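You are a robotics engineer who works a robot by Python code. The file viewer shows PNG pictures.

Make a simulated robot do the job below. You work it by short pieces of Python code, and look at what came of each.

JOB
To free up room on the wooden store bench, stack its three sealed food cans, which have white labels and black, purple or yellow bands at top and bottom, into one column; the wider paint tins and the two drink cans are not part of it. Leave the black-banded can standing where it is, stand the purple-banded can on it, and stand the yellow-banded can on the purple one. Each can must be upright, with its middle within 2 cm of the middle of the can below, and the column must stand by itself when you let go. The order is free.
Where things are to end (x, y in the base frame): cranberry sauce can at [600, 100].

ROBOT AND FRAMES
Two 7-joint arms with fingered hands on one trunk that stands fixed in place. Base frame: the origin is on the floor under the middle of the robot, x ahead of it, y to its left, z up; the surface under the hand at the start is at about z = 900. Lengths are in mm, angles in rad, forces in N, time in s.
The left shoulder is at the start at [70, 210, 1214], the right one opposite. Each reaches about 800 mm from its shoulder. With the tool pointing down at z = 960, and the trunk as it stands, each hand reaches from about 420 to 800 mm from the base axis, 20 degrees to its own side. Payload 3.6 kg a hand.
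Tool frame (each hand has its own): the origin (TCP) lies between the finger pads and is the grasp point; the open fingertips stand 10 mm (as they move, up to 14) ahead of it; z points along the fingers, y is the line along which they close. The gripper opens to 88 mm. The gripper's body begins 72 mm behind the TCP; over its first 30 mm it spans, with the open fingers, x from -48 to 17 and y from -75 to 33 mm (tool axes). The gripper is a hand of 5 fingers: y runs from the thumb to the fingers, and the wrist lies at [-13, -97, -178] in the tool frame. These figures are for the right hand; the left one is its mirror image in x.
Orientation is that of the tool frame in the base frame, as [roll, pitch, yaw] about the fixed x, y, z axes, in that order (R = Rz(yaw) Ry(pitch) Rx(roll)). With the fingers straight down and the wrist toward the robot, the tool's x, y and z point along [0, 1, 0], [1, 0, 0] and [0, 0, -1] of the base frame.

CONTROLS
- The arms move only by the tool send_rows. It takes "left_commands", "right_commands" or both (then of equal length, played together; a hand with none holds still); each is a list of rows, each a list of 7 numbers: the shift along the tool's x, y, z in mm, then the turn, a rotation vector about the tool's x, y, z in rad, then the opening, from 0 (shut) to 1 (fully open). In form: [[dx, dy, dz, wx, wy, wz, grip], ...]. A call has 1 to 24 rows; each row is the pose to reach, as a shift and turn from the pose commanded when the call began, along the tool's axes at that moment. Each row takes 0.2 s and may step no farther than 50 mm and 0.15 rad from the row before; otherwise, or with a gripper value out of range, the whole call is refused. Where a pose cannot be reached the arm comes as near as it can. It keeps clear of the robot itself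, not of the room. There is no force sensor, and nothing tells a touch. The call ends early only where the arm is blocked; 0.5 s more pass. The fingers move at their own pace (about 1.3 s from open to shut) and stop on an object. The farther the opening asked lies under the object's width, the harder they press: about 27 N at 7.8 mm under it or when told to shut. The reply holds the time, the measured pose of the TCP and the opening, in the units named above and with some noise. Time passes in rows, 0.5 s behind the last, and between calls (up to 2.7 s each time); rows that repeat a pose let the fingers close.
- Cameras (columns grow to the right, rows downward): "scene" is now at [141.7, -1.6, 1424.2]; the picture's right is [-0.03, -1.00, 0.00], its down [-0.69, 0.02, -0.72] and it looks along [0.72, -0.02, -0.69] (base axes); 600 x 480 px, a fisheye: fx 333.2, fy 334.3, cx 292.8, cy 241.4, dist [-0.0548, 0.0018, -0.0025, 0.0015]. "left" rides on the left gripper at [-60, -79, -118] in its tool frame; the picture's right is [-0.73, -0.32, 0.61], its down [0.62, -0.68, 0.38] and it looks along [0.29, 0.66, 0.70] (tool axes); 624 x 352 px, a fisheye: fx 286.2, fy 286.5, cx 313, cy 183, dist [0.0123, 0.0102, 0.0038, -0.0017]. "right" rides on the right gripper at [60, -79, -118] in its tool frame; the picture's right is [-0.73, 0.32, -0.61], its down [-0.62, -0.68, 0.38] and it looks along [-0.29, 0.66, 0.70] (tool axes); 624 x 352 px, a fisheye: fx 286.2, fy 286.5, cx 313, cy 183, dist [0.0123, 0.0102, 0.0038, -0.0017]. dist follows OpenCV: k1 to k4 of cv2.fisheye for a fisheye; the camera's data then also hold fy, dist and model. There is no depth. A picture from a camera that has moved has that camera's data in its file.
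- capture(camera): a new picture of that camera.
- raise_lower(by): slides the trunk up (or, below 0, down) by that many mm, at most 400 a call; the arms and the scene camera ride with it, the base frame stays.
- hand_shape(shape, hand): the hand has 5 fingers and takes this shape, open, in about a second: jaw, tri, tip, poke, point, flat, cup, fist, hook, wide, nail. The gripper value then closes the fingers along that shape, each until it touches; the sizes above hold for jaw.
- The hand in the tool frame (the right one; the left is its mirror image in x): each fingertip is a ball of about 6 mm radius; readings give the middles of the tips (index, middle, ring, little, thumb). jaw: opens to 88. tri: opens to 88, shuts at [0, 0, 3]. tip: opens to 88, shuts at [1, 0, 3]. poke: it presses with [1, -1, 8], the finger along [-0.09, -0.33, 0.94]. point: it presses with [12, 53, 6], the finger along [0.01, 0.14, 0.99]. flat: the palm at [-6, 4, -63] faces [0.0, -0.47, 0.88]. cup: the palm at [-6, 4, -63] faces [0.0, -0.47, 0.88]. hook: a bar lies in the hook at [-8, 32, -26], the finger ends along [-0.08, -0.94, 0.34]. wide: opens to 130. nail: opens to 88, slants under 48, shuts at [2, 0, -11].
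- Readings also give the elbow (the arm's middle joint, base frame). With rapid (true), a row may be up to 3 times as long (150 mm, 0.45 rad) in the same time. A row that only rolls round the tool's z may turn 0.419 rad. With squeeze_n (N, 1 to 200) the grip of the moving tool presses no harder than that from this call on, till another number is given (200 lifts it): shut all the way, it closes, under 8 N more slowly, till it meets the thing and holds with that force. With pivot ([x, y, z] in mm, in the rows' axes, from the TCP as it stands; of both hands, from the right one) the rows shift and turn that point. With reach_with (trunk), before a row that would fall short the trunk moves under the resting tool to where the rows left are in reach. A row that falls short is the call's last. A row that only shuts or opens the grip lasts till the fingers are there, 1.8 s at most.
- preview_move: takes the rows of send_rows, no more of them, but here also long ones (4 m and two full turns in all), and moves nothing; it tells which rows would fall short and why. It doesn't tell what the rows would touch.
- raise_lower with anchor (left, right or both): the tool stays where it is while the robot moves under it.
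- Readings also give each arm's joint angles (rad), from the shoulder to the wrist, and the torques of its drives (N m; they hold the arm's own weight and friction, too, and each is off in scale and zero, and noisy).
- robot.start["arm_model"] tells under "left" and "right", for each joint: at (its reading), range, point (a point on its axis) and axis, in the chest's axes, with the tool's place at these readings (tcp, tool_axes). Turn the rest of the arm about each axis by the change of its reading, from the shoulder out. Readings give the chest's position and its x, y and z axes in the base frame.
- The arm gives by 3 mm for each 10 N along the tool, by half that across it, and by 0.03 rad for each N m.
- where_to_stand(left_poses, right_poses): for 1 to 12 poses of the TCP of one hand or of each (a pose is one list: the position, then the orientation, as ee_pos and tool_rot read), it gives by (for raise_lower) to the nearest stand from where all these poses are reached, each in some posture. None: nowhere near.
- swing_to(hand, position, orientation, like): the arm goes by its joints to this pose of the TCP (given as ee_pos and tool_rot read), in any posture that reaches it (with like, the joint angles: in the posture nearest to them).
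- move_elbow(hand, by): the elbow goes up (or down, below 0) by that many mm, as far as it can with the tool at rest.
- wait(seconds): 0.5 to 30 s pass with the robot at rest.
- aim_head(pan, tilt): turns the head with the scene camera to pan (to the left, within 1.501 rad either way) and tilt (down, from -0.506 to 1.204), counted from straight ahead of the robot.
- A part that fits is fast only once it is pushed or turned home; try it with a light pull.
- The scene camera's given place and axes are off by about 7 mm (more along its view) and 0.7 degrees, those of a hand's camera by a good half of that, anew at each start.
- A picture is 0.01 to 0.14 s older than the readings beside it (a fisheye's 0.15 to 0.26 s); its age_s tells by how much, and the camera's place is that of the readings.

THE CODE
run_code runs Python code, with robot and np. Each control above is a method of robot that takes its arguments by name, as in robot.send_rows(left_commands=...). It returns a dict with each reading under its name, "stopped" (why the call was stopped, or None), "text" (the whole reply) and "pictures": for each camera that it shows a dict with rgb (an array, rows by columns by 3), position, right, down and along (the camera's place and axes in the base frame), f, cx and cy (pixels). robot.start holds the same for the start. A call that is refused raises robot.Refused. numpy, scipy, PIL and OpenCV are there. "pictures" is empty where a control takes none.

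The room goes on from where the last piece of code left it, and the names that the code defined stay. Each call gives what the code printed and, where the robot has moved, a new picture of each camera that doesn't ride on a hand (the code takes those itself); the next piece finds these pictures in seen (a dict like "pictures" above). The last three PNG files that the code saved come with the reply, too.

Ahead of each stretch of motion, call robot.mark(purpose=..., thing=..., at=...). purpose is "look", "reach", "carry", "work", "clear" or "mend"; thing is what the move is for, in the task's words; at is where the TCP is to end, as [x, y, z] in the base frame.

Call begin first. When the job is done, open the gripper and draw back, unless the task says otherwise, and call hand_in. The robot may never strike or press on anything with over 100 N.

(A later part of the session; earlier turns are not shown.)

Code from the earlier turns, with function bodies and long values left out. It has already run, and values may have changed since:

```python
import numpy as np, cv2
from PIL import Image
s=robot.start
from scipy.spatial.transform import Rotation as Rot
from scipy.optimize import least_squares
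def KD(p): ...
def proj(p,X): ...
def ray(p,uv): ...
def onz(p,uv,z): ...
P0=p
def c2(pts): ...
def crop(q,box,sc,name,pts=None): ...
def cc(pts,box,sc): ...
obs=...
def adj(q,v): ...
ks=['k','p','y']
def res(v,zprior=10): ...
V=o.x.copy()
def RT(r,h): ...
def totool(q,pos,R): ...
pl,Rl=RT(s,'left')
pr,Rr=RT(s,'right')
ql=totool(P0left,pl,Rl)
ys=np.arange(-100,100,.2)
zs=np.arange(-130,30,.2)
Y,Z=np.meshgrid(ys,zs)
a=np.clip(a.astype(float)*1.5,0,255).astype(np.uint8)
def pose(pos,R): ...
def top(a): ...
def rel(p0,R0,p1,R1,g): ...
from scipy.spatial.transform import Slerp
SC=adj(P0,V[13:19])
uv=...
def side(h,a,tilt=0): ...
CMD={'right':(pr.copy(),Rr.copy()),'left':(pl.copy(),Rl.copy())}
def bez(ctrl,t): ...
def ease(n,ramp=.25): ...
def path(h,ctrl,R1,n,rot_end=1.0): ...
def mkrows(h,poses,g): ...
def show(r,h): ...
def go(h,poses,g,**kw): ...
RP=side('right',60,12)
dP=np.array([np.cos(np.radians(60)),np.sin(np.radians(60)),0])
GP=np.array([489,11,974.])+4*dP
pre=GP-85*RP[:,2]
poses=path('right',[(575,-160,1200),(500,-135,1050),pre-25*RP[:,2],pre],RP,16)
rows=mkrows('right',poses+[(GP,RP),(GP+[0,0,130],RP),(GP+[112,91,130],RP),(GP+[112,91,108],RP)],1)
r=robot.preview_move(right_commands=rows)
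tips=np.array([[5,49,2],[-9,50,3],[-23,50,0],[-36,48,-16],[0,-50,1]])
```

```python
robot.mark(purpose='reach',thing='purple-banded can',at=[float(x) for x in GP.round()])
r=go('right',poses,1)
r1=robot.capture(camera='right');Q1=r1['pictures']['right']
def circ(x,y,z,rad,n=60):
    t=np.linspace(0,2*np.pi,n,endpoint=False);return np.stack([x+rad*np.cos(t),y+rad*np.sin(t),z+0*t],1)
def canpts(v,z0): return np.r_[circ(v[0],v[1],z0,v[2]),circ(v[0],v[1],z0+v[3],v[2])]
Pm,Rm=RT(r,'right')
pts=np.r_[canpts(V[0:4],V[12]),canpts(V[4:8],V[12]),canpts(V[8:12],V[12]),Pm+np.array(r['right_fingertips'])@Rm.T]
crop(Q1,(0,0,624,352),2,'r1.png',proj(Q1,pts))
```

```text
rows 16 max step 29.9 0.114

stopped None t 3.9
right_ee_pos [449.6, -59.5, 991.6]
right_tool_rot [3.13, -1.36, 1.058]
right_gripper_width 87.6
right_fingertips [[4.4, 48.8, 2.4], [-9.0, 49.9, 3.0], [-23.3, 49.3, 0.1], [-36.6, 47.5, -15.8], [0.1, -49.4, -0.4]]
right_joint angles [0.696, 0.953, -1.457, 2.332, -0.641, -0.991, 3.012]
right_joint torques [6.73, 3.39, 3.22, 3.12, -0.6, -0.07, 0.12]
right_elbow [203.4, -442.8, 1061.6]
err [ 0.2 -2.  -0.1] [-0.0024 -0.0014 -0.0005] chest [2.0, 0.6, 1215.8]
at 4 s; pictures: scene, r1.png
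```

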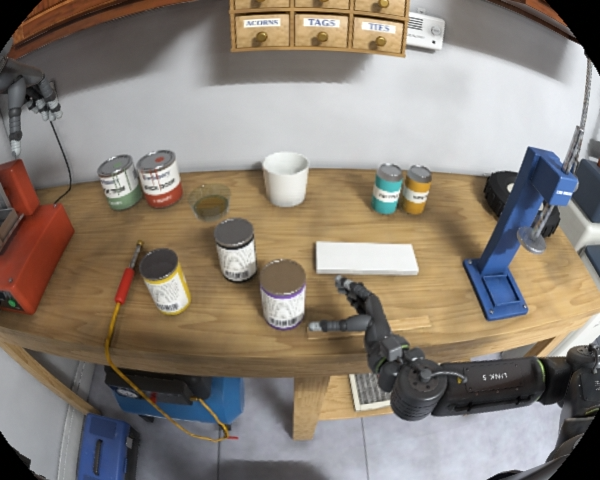

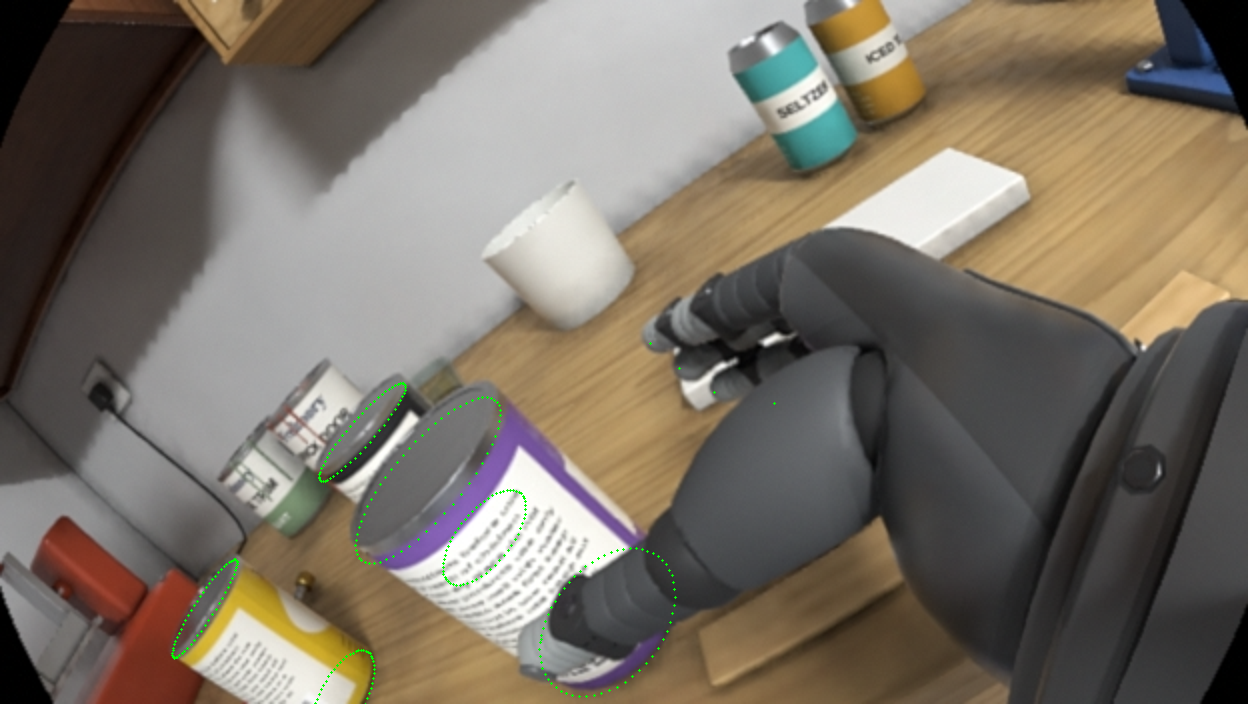

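```python
crop(Q1,(150,170,350,352),6,'a.png')
crop(Q1,(70,260,210,352),8,'b.png')
S1=seen['scene']
print({k:v for k,v in S1.items() if k!='rgb'})
crop(S1,(240,240,400,360),8,'c.png',proj(adj(S1,V[13:19]),np.r_[canpts(V[4:8],V[12]),Pm+np.array(r['right_fingertips'])@Rm.T]))
```

```text
{'position': array([ 141. ,   -1.9, 1425.2]), 'right': array([-2.760e-02, -9.996e-01,  4.000e-04]), 'down': array([-0.689 ,  0.0187, -0.7246]), 'along': array([ 0.7243, -0.0203, -0.6892]), 'f': 333.2, 'cx': 292.8, 'cy': 241.4, 'fy': 334.3, 'dist': array([-0.0548,  0.0018, -0.0025,  0.0015]), 'model': 'fisheye', 'age_s': 0.202}
at 4 s; pictures: a.png, b.png, c.png
```

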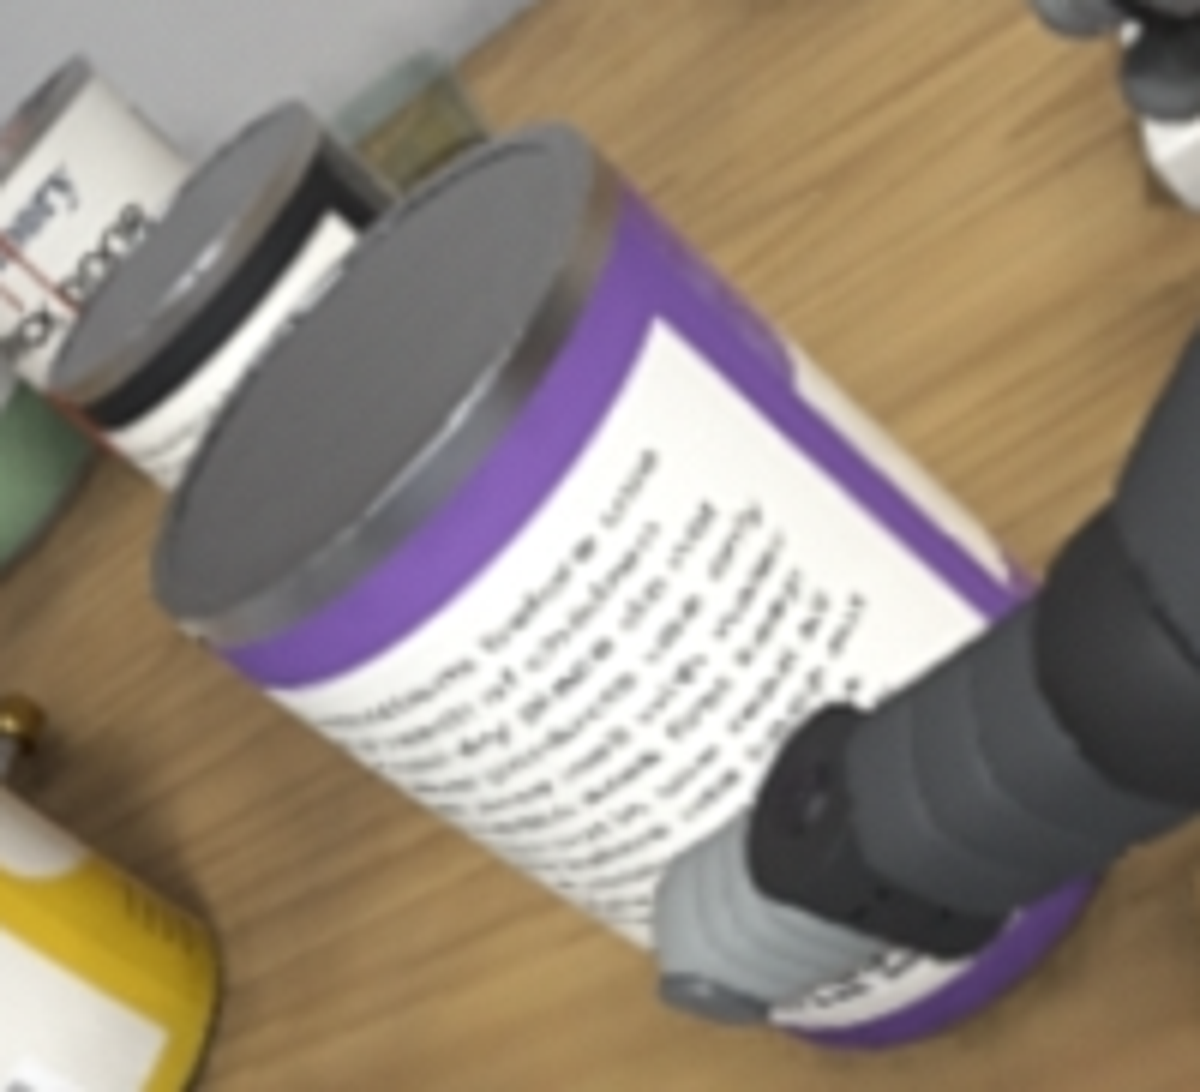

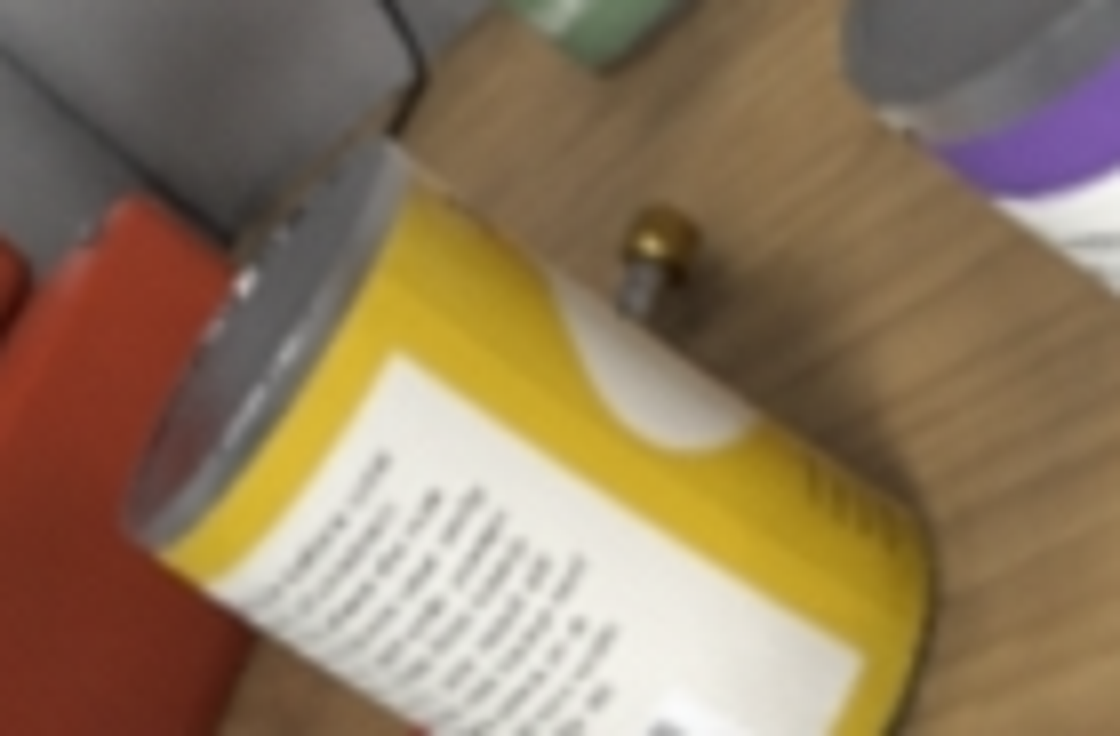

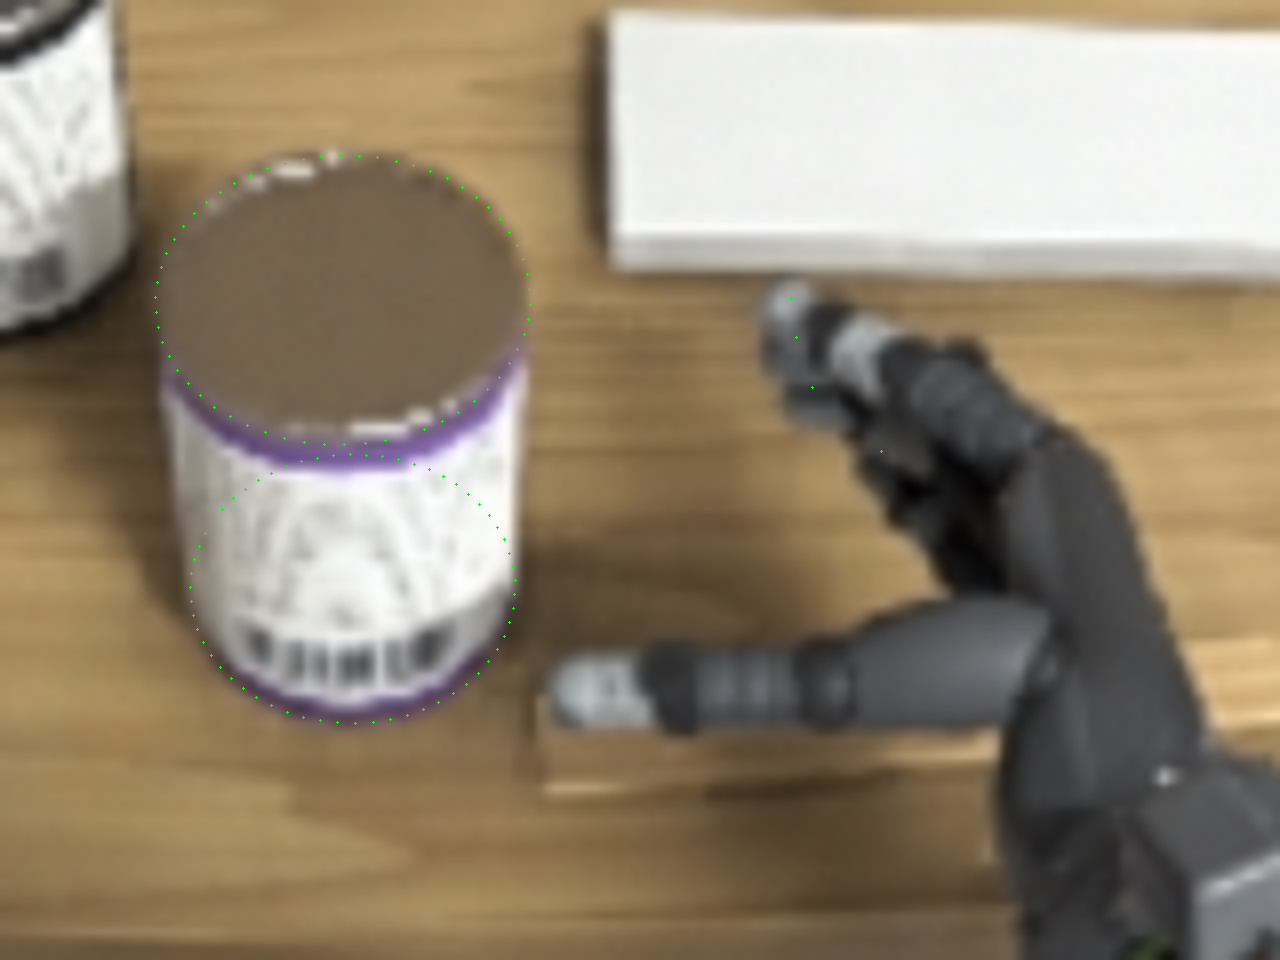

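```python
def adjc(q,v):
    q=dict(q);B=np.stack([q['right'],q['down'],q['along']],1)
    U,_,Wt=np.linalg.svd(B);B=U@Wt
    q['position']=q['position']+B@v[:3]
    B2=B@Rot.from_rotvec(v[3:6]).as_matrix()
    q['right'],q['down'],q['along']=B2.T
    return q
def dcirc(q,pts,c,rad,ax=None):
    t=np.linspace(0,2*np.pi,241)
    if ax is None: e1,e2=np.array([1.,0,0]),np.array([0,1.,0])
    else:
        e1=np.cross([0,1.,0],ax);e1/=np.linalg.norm(e1);e2=np.cross(ax,e1)
    u=proj(q,np.array(c)+rad*(np.cos(t)[:,None]*e1+np.sin(t)[:,None]*e2))
    a=u[:-1];d=u[1:]-a;out=[]
    for x in pts:
        w=np.clip(((x-a)*d).sum(1)/(d*d).sum(1),0,1);e=x-a-w[:,None]*d;n=np.linalg.norm(e,axis=1);i=n.argmin()
        out.append(n[i]*np.sign(d[i,0]*e[i,1]-d[i,1]*e[i,0]))
    return np.array(out)
def dsil(q,pts,c,rad,ax=(0,0,1.)):
    d=ray(q,pts);n=np.cross(d,ax);n/=np.linalg.norm(n,axis=1)[:,None]
    w=np.array(c)-q['position']
    return (np.abs(n@w)-rad)/np.linalg.norm(w)*q['f']
views=[(P0,0),(P0left,1),(P0right,2),(Q1,2),(S1,0)]
ba=(150,170);bb=(70,260)
obs2=list(obs)+[
(3,'p','t',cc([(152,570),(175,495),(230,395),(310,295),(400,203),(480,145),(545,121),(580,140),(578,215),(540,310),(470,410),(380,510),(290,585),(220,618),(175,612)],ba,6)),
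(3,'p','b',cc([(810,1040),(870,1050),(940,1035),(1010,995),(1070,930)],ba,6)),
(3,'p','s',cc([(225,660),(330,737),(480,838),(630,937),(640,192),(740,293),(850,397),(1000,545)],ba,6)),
(3,'k','t',cc([(48,380),(85,300),(160,213),(230,140),(290,100),(305,115),(270,190),(200,275),(120,355),(65,390)],ba,6)),
(3,'k','s',cc([(100,438),(150,476),(345,152),(385,190)],ba,6)),
(3,'y','t',cc([(122,520),(160,410),(240,280),(320,185),(385,137),(370,205),(300,335),(215,455),(150,525)],bb,8)),
(3,'y','b',cc([(930,560),(925,640),(895,725)],bb,8)),
(3,'y','s',cc([(180,570),(280,637),(400,715),(440,187),(560,272),(750,405),(880,487)],bb,8)),
]
T1=Pm+np.array(r['right_fingertips'])@Rm.T
ptobs=[(4,T1[4],cc([(580,690)],(240,240),8)[0],1.),(4,T1[0],cc([(790,308)],(240,240),8)[0],1.),
(3,T1[4],cc([(715,970)],ba,6)[0],3.),(3,T1[0],cc([(659,336)],(0,0),2)[0],2.)]
def res2(v):
    z0=v[12];out=[]
    nv=len(views)
    cs=[adjc(adjc(q,v[13+6*i:19+6*i]),v[31+6*j:37+6*j]) for j,(q,i) in enumerate(views)]
    for ci,k,w,pts in obs2:
        x,y,rr,h=v[4*ks.index(k):4*ks.index(k)+4]
        if w=='s': out+=list(dsil(cs[ci],pts,(x,y,z0+h/2),rr)/.7)
        else: out+=list(dcirc(cs[ci],pts,(x,y,z0+(h if w=='t' else 0)),rr)/.7)
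    for ci,X,u,sg in ptobs: out+=list((proj(cs[ci],X)[0]-u)/sg)
    for i in range(3):
        f=1 if i==0 else .6
        out+=list(v[13+6*i:16+6*i]/(4.5*f))+list(v[16+6*i:19+6*i]/(0.008*f))
    for j in range(nv): out+=list(v[31+6*j:34+6*j]/.6)+list(v[34+6*j:37+6*j]/.002)
    out.append((z0-900)/10)
    return np.array(out)
def fit2(v0):
    v0=np.r_[v0,np.zeros(31+6*len(views)-len(v0))]
    o=least_squares(res2,v0,x_scale=np.r_[np.ones(13),np.tile([1,1,1,.002,.002,.002],3+len(views))],loss='soft_l1',max_nfev=40)
    print(o.x[:12].reshape(3,4).round(1),o.x[12].round(1));print(o.x[13:31].reshape(3,6).round(4));print(np.sqrt(np.mean(o.fun**2)))
    C=np.linalg.inv(o.jac.T@o.jac);print(np.sqrt(np.diag(C))[:13].round(1))
    return o.x
np.set_printoptions(suppress=True,linewidth=160)
V2=fit2(V[:13])
crop(adjc(Q1,V2[25:31]),(70,170,350,352),5,'a.png',proj(adjc(adjc(Q1,V2[25:31]),V2[49:55]),np.r_[canpts(V2[0:4],V2[12]),canpts(V2[4:8],V2[12]),canpts(V2[8:12],V2[12]),T1]))
rows=mkrows('right',[(GP,RP),(GP+[0,0,130],RP),(GP+[112,91,130],RP),(GP+[112,91,108],RP)],1)
print(robot.preview_move(right_commands=rows)['text'])
```

```text
[[603.3 100.5  37.7 108. ]
 [492.1   9.5  37.5 109. ]
 [522.4 230.6  37.5 108.9]] 899.4
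[[-4.7993 -1.0018  7.5785 -0.0113  0.0005 -0.0019]
 [ 0.3878 -7.2116 -1.7236 -0.0024 -0.0014 -0.0053]
 [-0.9587  1.7452  5.0898 -0.0015  0.001   0.0004]]
0.6826447790020757
[2.3 1.  0.3 0.8 2.  0.9 0.2 0.9 2.3 1.4 0.3 0.9 1.8]
rows 4 max step 144.3 0.0
every row is in reach
right fingertips at the last pose, as now bent (base frame): [[646.0, 83.0, 1087.0], [646.0, 80.0, 1073.0], [643.0, 75.0, 1060.0], [632.0, 60.0, 1051.0], [559.0, 130.0, 1082.0]]
at 4 s; pictures: scene, a.png
```

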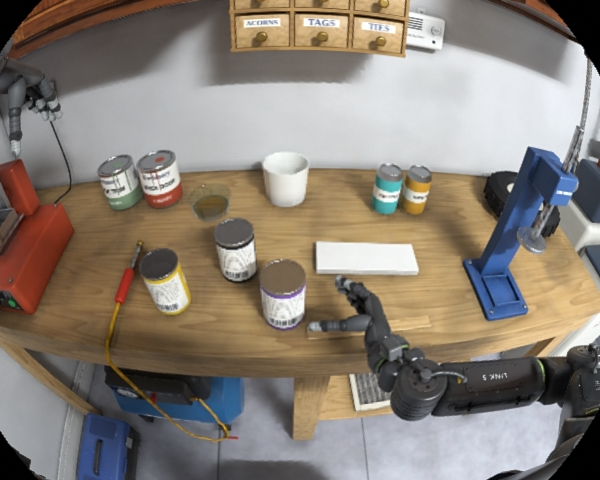

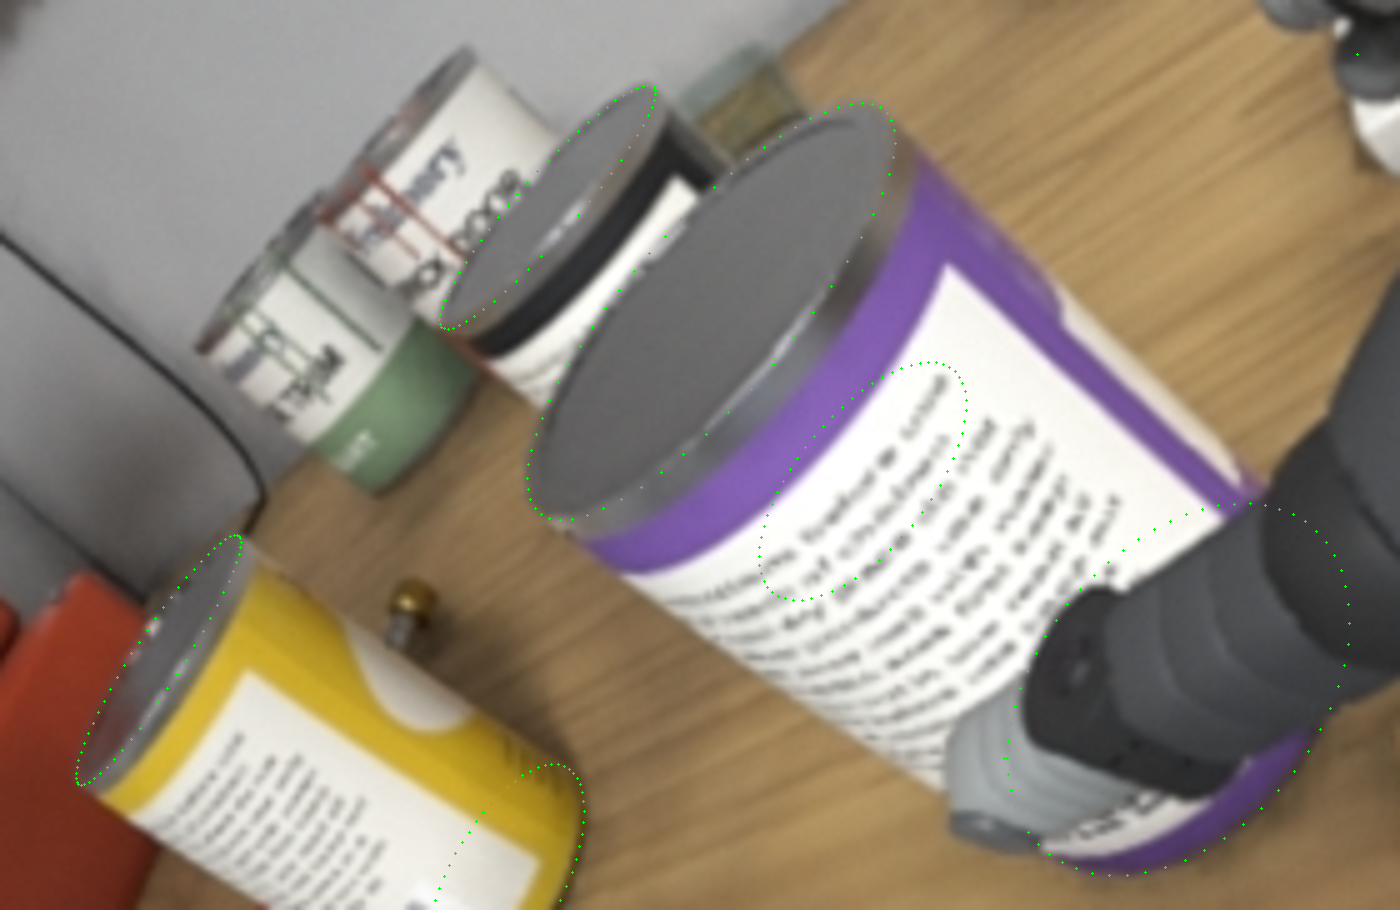

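```python
GP=np.array([491,9.5,974.])+4*dP
robot.mark(purpose='reach',thing='purple-banded can',at=[float(x) for x in GP.round()])
poses=path('right',[GP-45*RP[:,2],GP],RP,6)
r=go('right',poses+[(GP,RP)],[1]*6+[0])
r2=robot.capture(camera='right');Q2=r2['pictures']['right']
show(r2,'right')
cp=[491,9.5,37.5,109]
crop(Q2,(0,0,624,352),2,'r2.png',proj(adjc(Q2,V2[25:31]),np.r_[canpts(cp,V2[12]),canpts(V2[0:4],V2[12])]))
S2=robot.capture(camera='scene')['pictures']['scene']
crop(S2,(200,210,380,360),7,'c.png',proj(adjc(S2,V2[13:19]),np.r_[canpts(cp,V2[12]),canpts(V2[0:4],V2[12])]))
```

```text
rows 7 max step 17.4 0.0

stopped None t 7.5
right_ee_pos [493.8, 11.2, 973.0]
right_tool_rot [3.122, -1.359, 1.064]
right_gripper_width 69.4
right_fingertips [[5.5, 36.0, 2.7], [-10.0, 37.3, 3.1], [-23.3, 37.4, 0.2], [-36.9, 34.2, -9.0], [-0.9, -43.6, 3.7]]
right_joint angles [0.506, 0.613, -1.176, 2.094, -0.562, -0.901, 2.723]
right_joint torques [7.22, 1.87, 3.63, 3.65, -0.42, 0.16, 0.21]
right_elbow [208.6, -362.5, 986.8]
err [ 0.8 -1.8 -1. ] [-0.0041 -0.0024 -0.0024] chest [2.4, 1.3, 1214.8]
Traceback (most recent call last):
  File "code11", line 7, in <module>
    show(r2,'right')
    ~~~~^^^^^^^^^^^^
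  File "code6", line 32, in show
    print('stopped',r['stopped'],'t',r['time'])
                                     ~^^^^^^^^
KeyError: 'time'
at 8 s; pictures: scene
```

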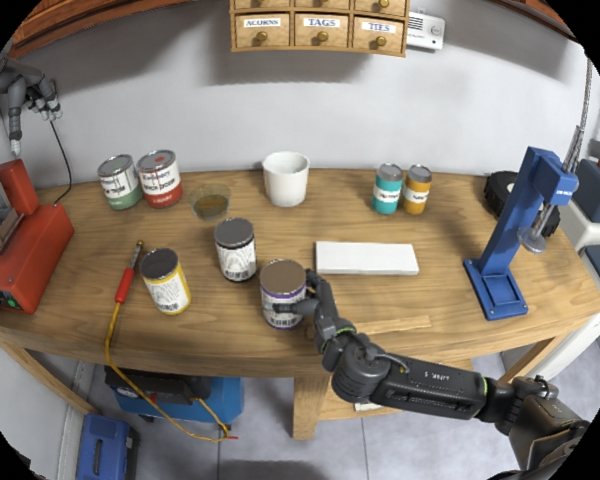

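```python
cp=[491,9.5,37.5,109]
crop(Q2,(0,0,624,352),2,'r2.png',proj(adjc(Q2,V2[25:31]),np.r_[canpts(cp,V2[12]),canpts(V2[0:4],V2[12])]))
S2=seen['scene']
crop(S2,(200,210,380,360),7,'c.png',proj(adjc(S2,V2[13:19]),np.r_[canpts(cp,V2[12]),canpts(V2[0:4],V2[12])]))
rG=r
```

```text
at 8 s; pictures: r2.png, c.png
```

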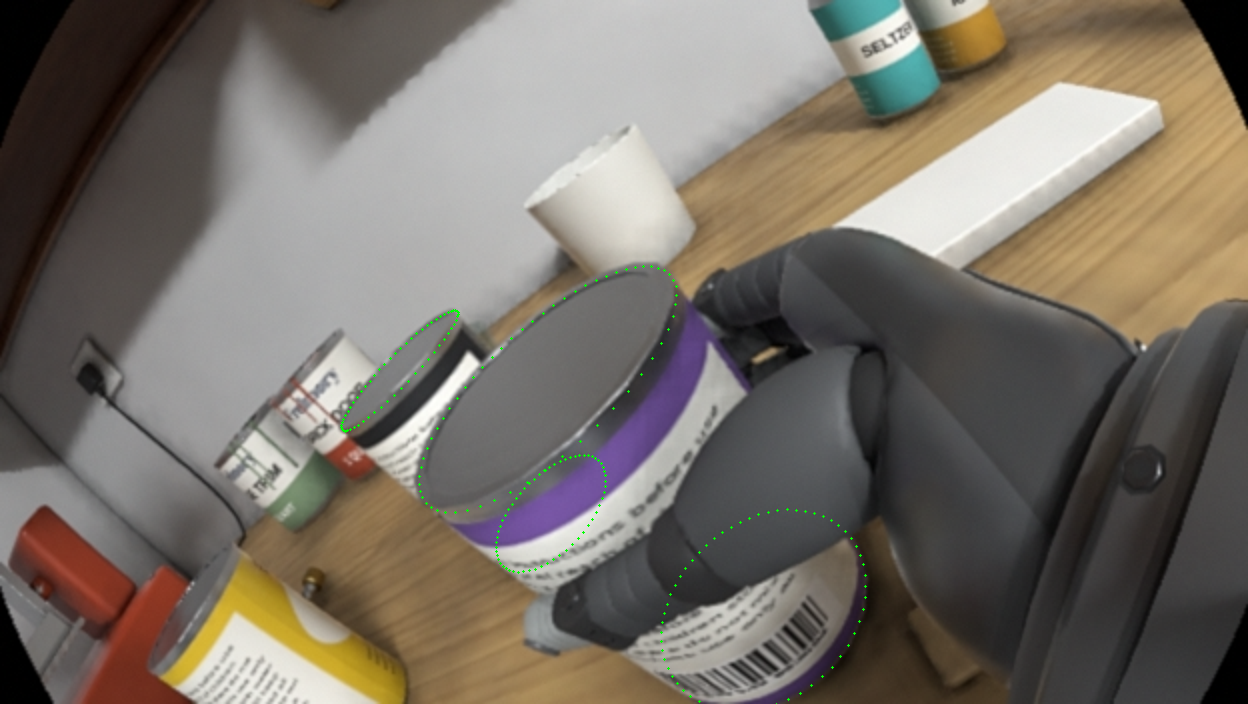

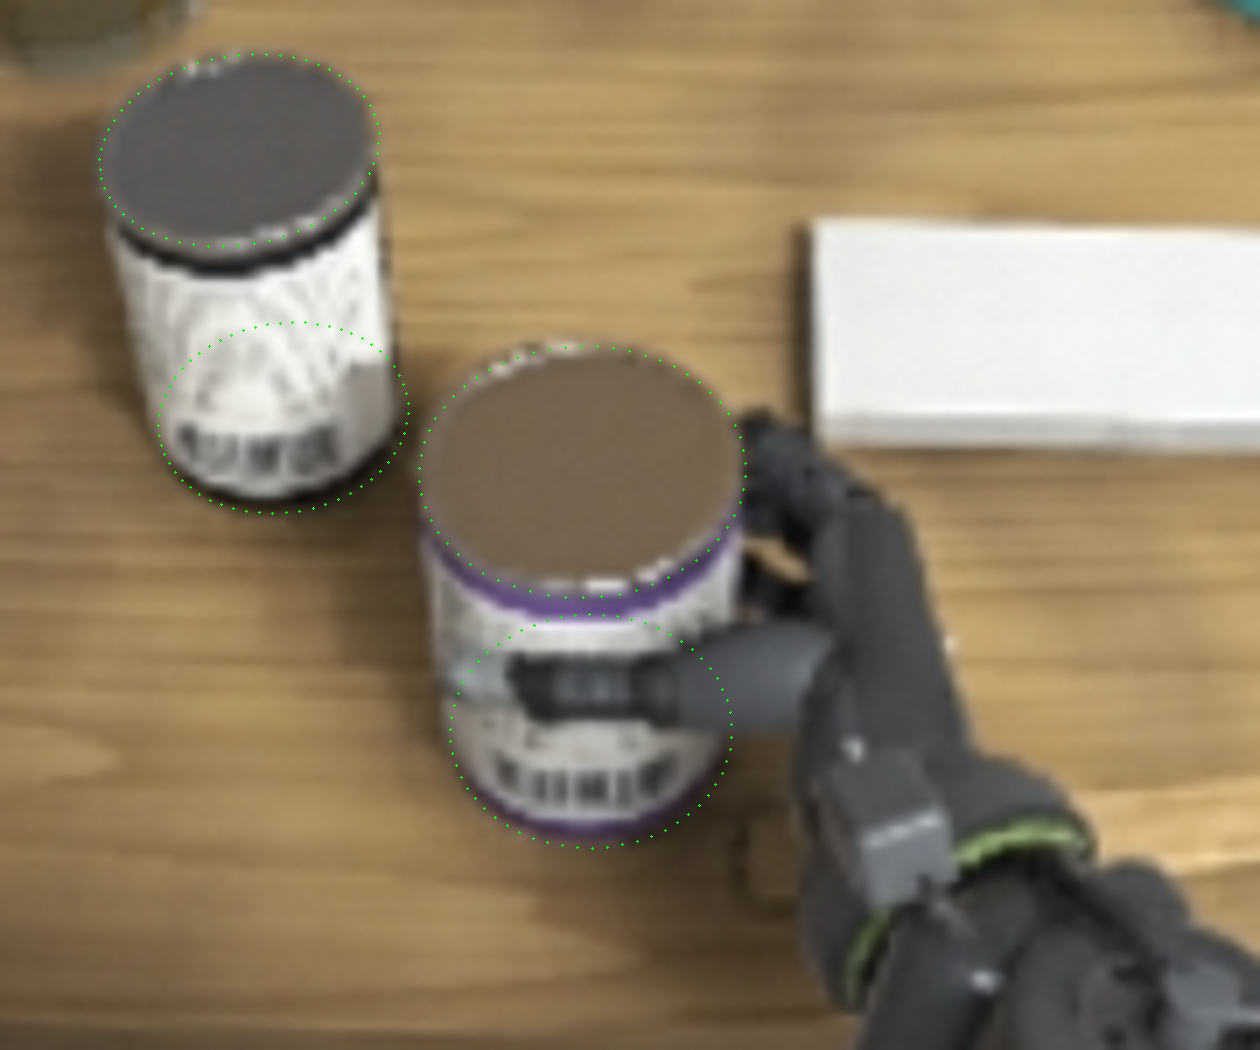

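```python
KB=np.array([602,100.5])
D=np.r_[KB-[491,9.5],0]
hov=GP+D+[0,0,109+22]
poses=path('right',[GP+[0,0,110],GP+D*.15+[0,0,165],hov-D*.2+[0,0,22],hov],RP,12)
for P,R in poses: print((P-GP).round(),np.linalg.norm((P-GP-D)[:2]).round())
ok=all((P-GP)[2]>125 or np.linalg.norm((P-GP-D)[:2])>100 for P,R in poses)
pv=robot.preview_move(right_commands=mkrows('right',poses,0))['text'];print(ok,pv)
if ok and pv.startswith('every'):
    robot.mark(purpose='carry',thing='purple-banded can',at=[float(x) for x in (GP+D+[0,0,109]).round()])
    r=go('right',poses,0);rH=r
    Q3=robot.capture(camera='right')['pictures']['right']
    L3=robot.capture(camera='left')['pictures']['left']
    S3=robot.capture(camera='scene')['pictures']['scene']
    pts=np.r_[canpts([602,100.5,37.5,109],V2[12]+131),canpts(V2[0:4],V2[12])]
    crop(Q3,(0,0,624,352),2,'r2.png',proj(adjc(Q3,V2[25:31]),pts))
    crop(S3,(170,140,330,300),7,'c.png',proj(adjc(S3,V2[13:19]),pts))
    crop(L3,(440,40,624,200),7,'l.png',proj(adjc(L3,V2[19:25]),pts))
```

```text
[0. 0. 8.] 143.0
[ 0.  0. 23.] 143.0
[ 2.  1. 46.] 142.0
[ 5.  4. 72.] 138.0
[11.  9. 98.] 130.0
[ 21.  18. 121.] 116.0
[ 37.  31. 137.] 95.0
[ 57.  47. 145.] 70.0
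[ 78.  64. 146.] 43.0
[ 95.  78. 141.] 21.0
[106.  87. 135.] 7.0
[111.  91. 131.] 0.0
rows 12 max step 26.7 0.0
True every row is in reach
right fingertips at the last pose, as now bent (base frame): [[636.0, 88.0, 1110.0], [635.0, 85.0, 1095.0], [633.0, 80.0, 1083.0], [624.0, 71.0, 1072.0], [566.0, 127.0, 1105.0]]
rows 12 max step 26.7 0.0

stopped None t 11.2
right_ee_pos [604.2, 103.4, 1105.7]
right_tool_rot [3.136, -1.36, 1.05]
right_gripper_width 69.5
right_fingertips [[4.1, 35.2, 4.2], [-8.7, 37.0, 3.4], [-24.4, 35.7, -0.1], [-35.8, 33.4, -10.4], [-0.8, -45.1, 3.2]]
right_joint angles [0.897, 0.23, -1.049, 1.78, -0.131, -1.007, 2.407]
right_joint torques [14.27, -2.71, 5.68, 3.54, -1.14, 0.98, 0.24]
right_elbow [317.6, -259.1, 1037.6]
err [ 0.2 -0.6  0.7] [-0.0018 -0.0003 -0.0027] chest [4.2, 1.4, 1213.8]
at 11 s; pictures: scene, r2.png, c.png, l.png
```

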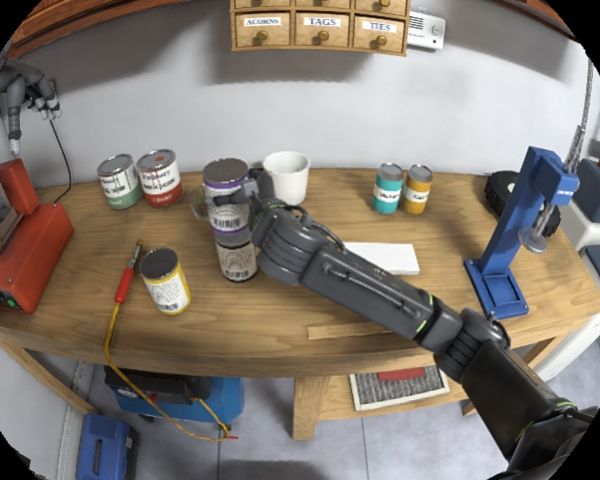

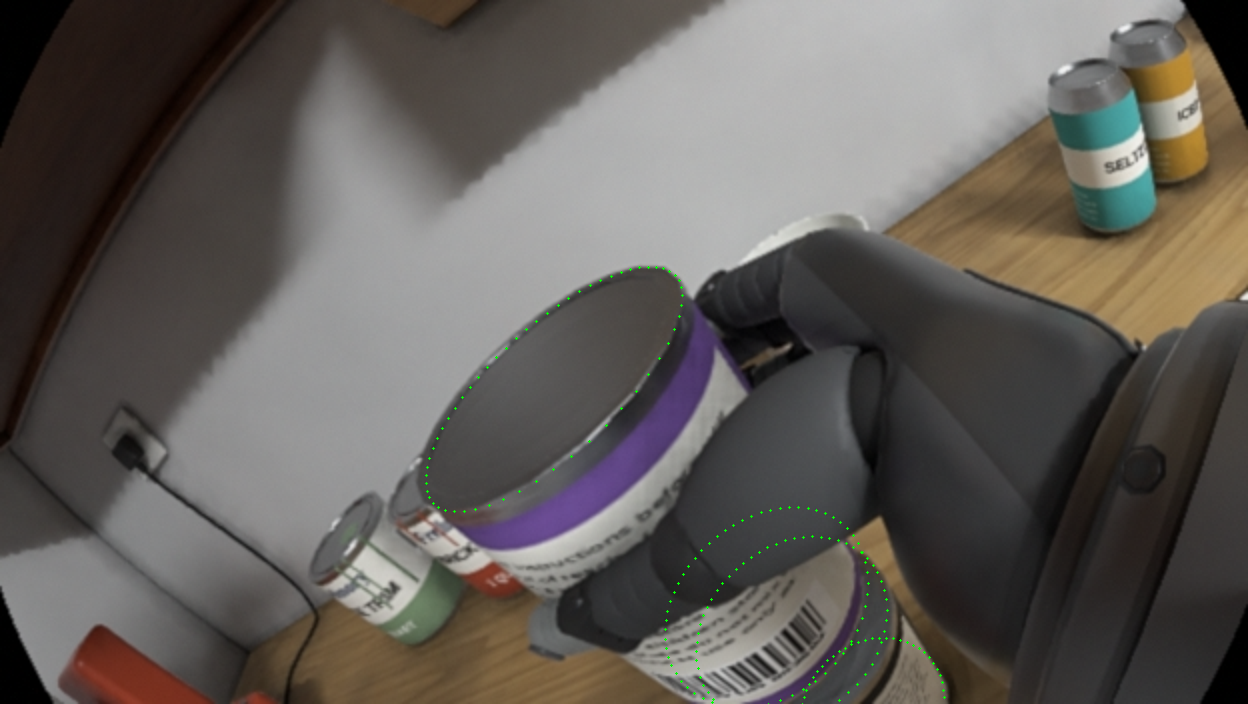

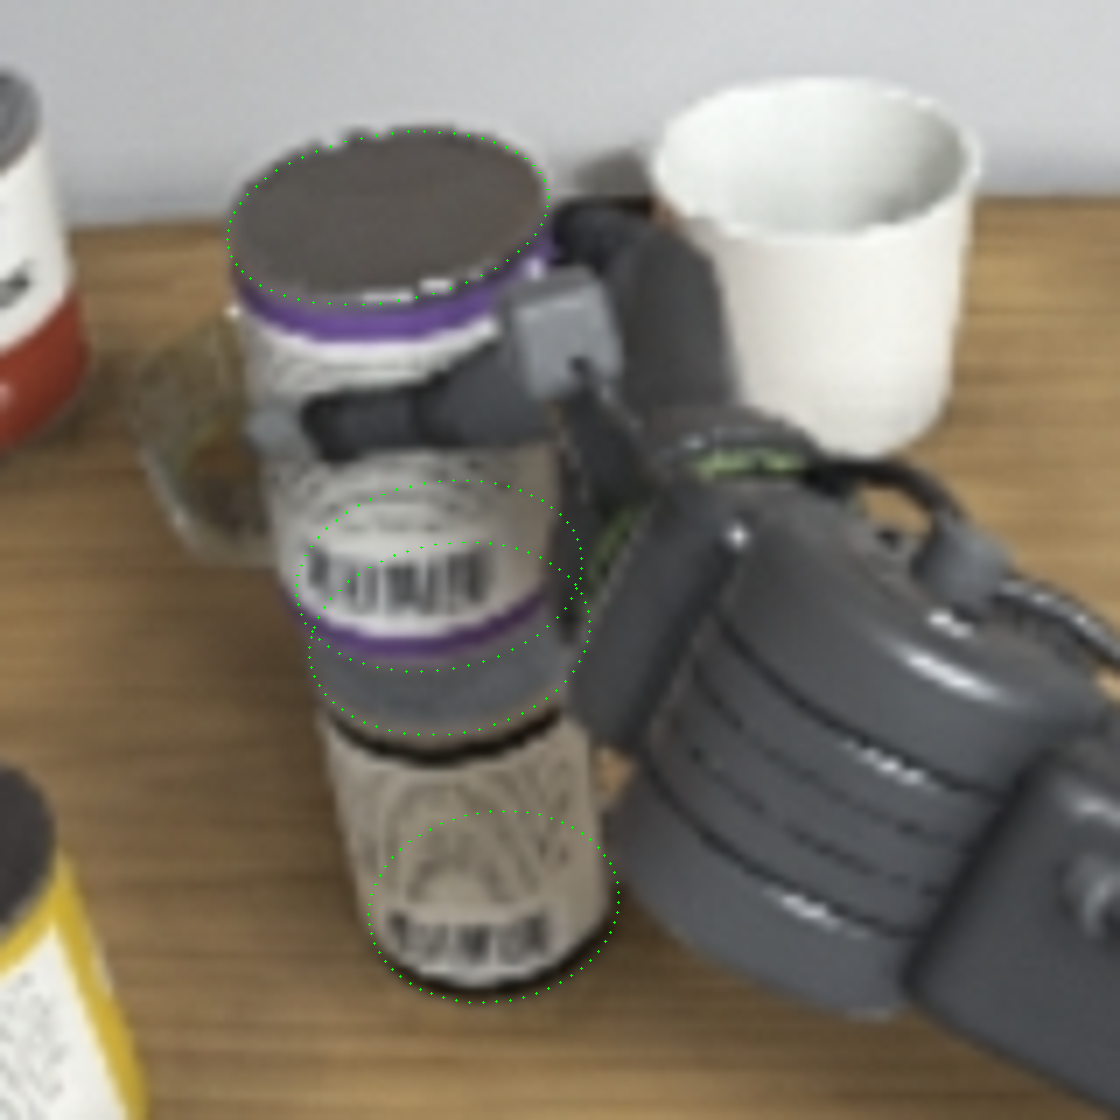

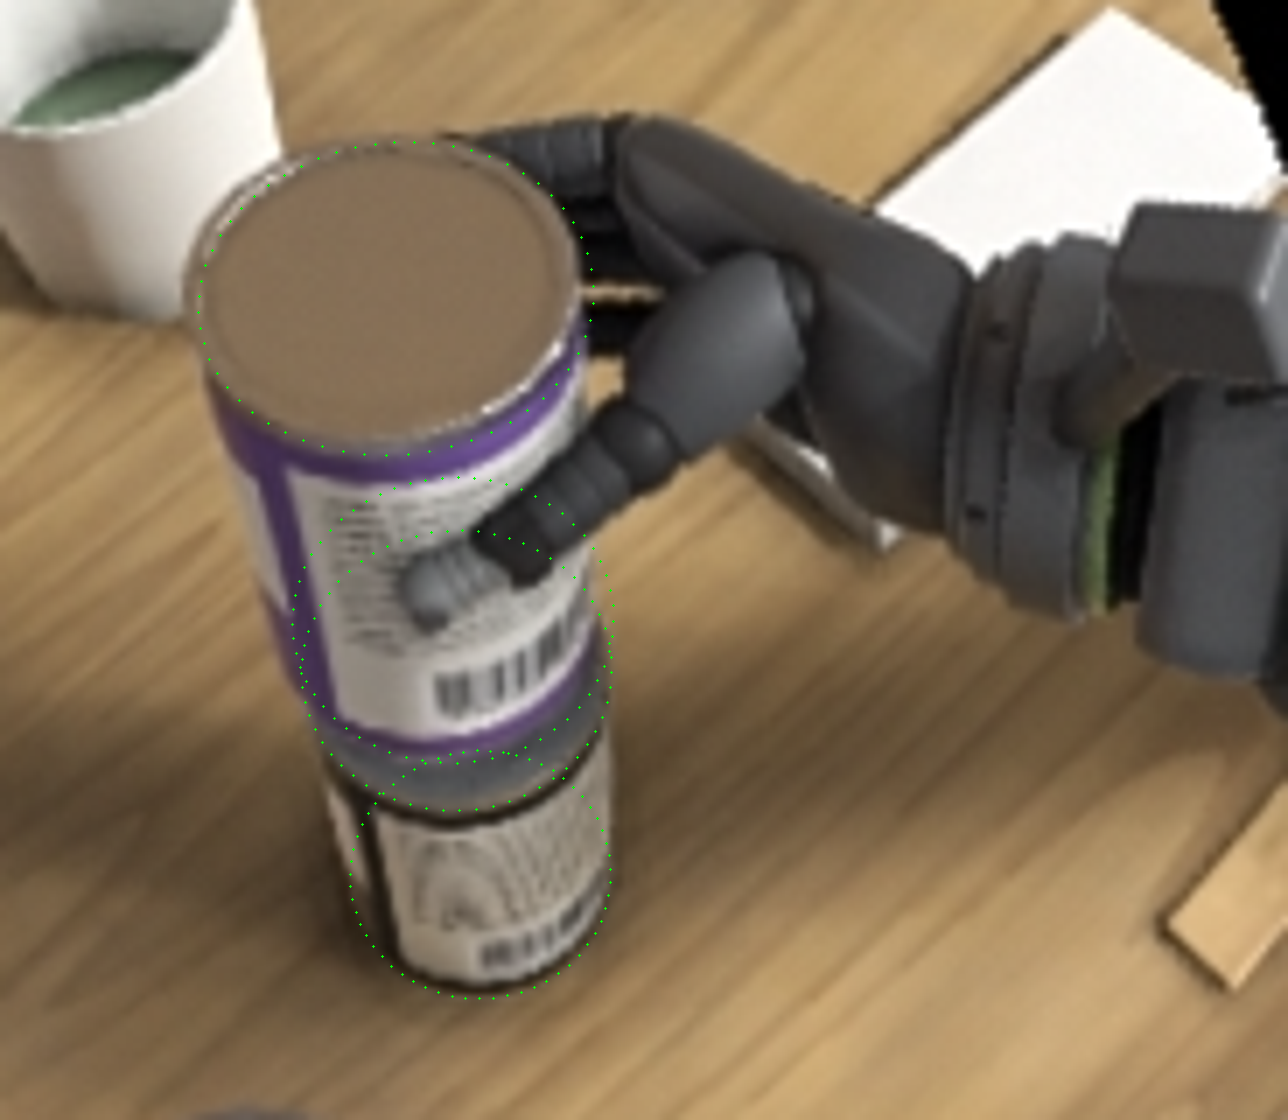

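```python
def fitcan(ob,c0,rad=37.5,h=109,free_tilt=True):
    # c0: foot centre
    def rs(v):
        ax=np.array([v[3],v[4],1.]);ax/=np.linalg.norm(ax);out=[]
        for q,w,pts in ob:
            if w=='s': out+=list(dsil(q,pts,v[:3]+ax*h/2,rad,ax))
            else: out+=list(dcirc(q,pts,v[:3]+(ax*h if w=='t' else 0),rad,ax))
        out+=list(v[3:5]/(.2 if free_tilt else .001))
        return np.array(out)
    o=least_squares(rs,np.r_[c0,0,0],x_scale=[1,1,1,.01,.01],loss='soft_l1')
    v=o.x;print('foot',v[:3].round(1),'top',(v[:3]+h*np.array([v[3],v[4],1])).round(1),'lean deg',np.degrees(v[3:5]).round(1),'rms',np.sqrt(np.mean(o.fun**2)).round(2))
    return v
cS=adjc(S3,V2[13:19]);cL=adjc(L3,V2[19:25]);cR=adjc(Q3,V2[25:31])
bs=(170,140);bl=(440,40)
ob=[(cS,'t',cc([(228,235),(262,175),(340,135),(425,126),(510,150),(549,205),(510,265),(430,297),(340,303),(260,280)],bs,7)),
(cS,'b',cc([(300,620),(345,648),(410,657),(480,645),(540,612)],bs,7)),
(cL,'t',cc([(184,300),(215,215),(290,155),(390,133),(490,155),(560,220),(581,290),(555,365),(480,425),(380,447),(280,425),(210,368)],bl,7)),
(cL,'b',cc([(310,705),(360,745),(440,762),(520,740),(580,690)],bl,7)),
(cL,'s',cc([(222,440),(250,540),(280,640)],bl,7)),
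(cR,'t',cc([(422,480),(450,410),(520,335),(600,280),(655,265),(683,295),(660,365),(600,435),(520,492),(455,511)],(0,0),2)),
(cR,'b',cc([(864,580),(852,635),(815,678),(780,700)],(0,0),2)),
(cR,'s',cc([(480,548),(520,582),(650,675),(700,310),(745,378)],(0,0),2))]
vp=fitcan(ob,[602,100,1030])
obk=[(cS,'t',cc([(320,690),(365,725),(430,736),(500,722),(550,695)],bs,7)),
(cS,'b',cc([(385,960),(430,992),(490,1000),(560,980),(605,940)],bs,7)),
(cL,'t',cc([(330,752),(385,797),(455,810),(530,795),(590,745)],bl,7)),
(cL,'b',cc([(385,955),(430,987),(485,995),(555,975),(600,930)],bl,7)),
(cR,'t',cc([(890,600),(880,655),(845,700)],(0,0),2)),
(cR,'s',cc([(905,612),(935,665)],(0,0),2))]
vk=fitcan(obk,[602,100,900],free_tilt=False)
crop(Q3,(290,240,490,352),7,'r2.png')
```

```text
foot [ 602.6  102.9 1030.5] top [ 601.9  100.6 1139.5] lean deg [-0.4 -1.2] rms 1.1
foot [602.   99.7 899. ] top [ 602.    99.7 1008. ] lean deg [-0. -0.] rms 0.46
at 11 s; pictures: r2.png
```

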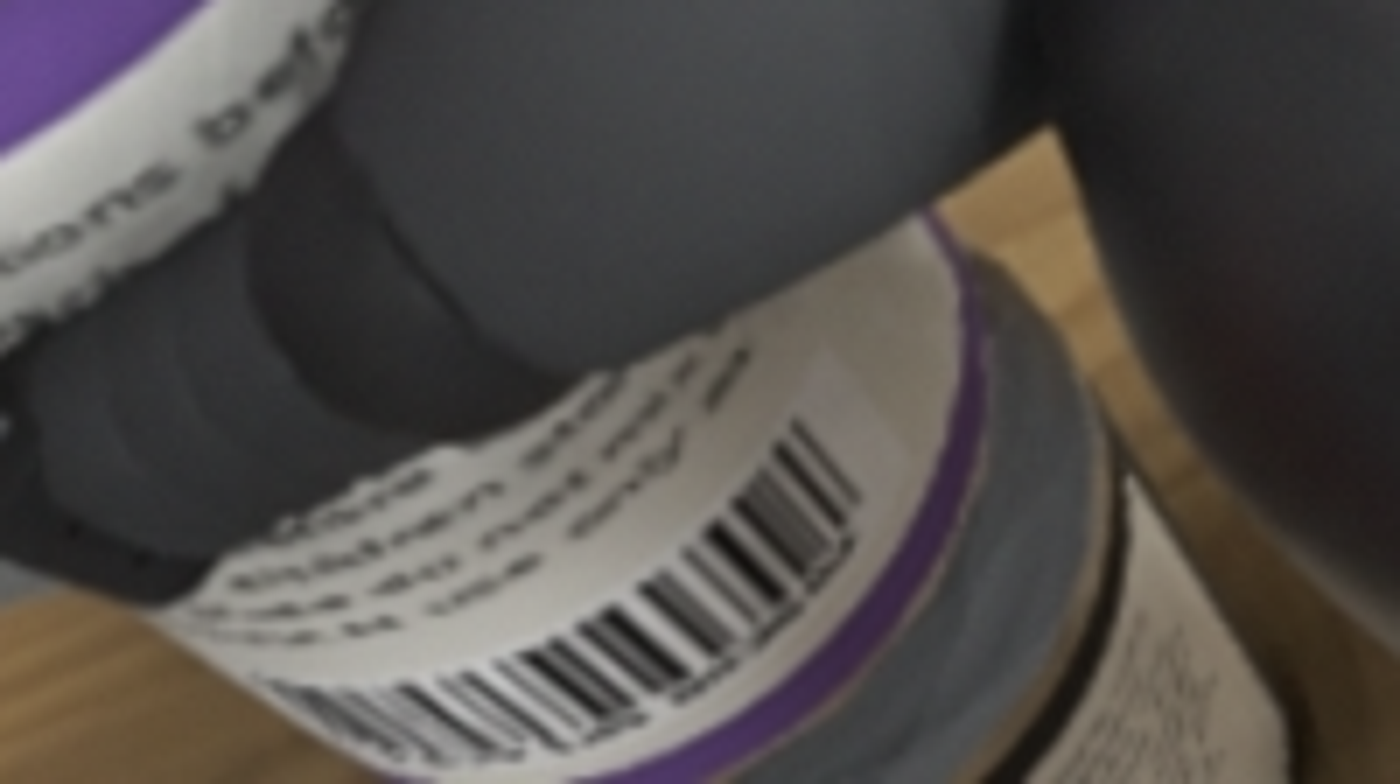

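```python
PL=hov+[-0.5,-2.3,-24]
robot.mark(purpose='carry',thing='purple-banded can',at=[float(x) for x in PL.round()])
poses=[(hov+np.array(d),RP) for d in [(-.3,-1.3,-6),(-.5,-2.3,-13),(-.5,-2.3,-18.5),(-.5,-2.3,-22),(-.5,-2.3,-24)]]
r=go('right',poses,0)
Q4=robot.capture(camera='right')['pictures']['right']
L4=robot.capture(camera='left')['pictures']['left']
S4=robot.capture(camera='scene')['pictures']['scene']
pts=np.r_[canpts([602,100,37.5,109],899.4+109),canpts([602,100,37.5,109],899.4)]
crop(Q4,(190,110,490,352),4,'r2.png',proj(adjc(Q4,V2[25:31]),pts))
crop(S4,(170,140,330,300),7,'c.png',proj(adjc(S4,V2[13:19]),pts))
crop(L4,(440,40,624,200),7,'l.png',proj(adjc(L4,V2[19:25]),pts))
```

```text
rows 5 max step 7.1 0.0

stopped None t 12.5
right_ee_pos [602.3, 101.0, 1084.5]
right_tool_rot [3.109, -1.36, 1.078]
right_gripper_width 69.0
right_fingertips [[4.9, 35.2, 4.0], [-10.7, 35.8, 3.2], [-24.4, 35.7, -0.1], [-35.8, 33.4, -10.4], [-0.3, -45.4, 3.4]]
right_joint angles [0.859, 0.243, -1.066, 1.768, -0.18, -0.967, 2.44]
right_joint torques [11.13, -2.11, 3.74, 2.7, -0.5, 0.44, 0.24]
right_elbow [307.5, -257.2, 1024.5]
err [-1.2 -0.7  3.5] [-0.0045 -0.0053 -0.0011] chest [3.7, 1.5, 1213.9]
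at 12 s; pictures: scene, r2.png, c.png, l.png
```

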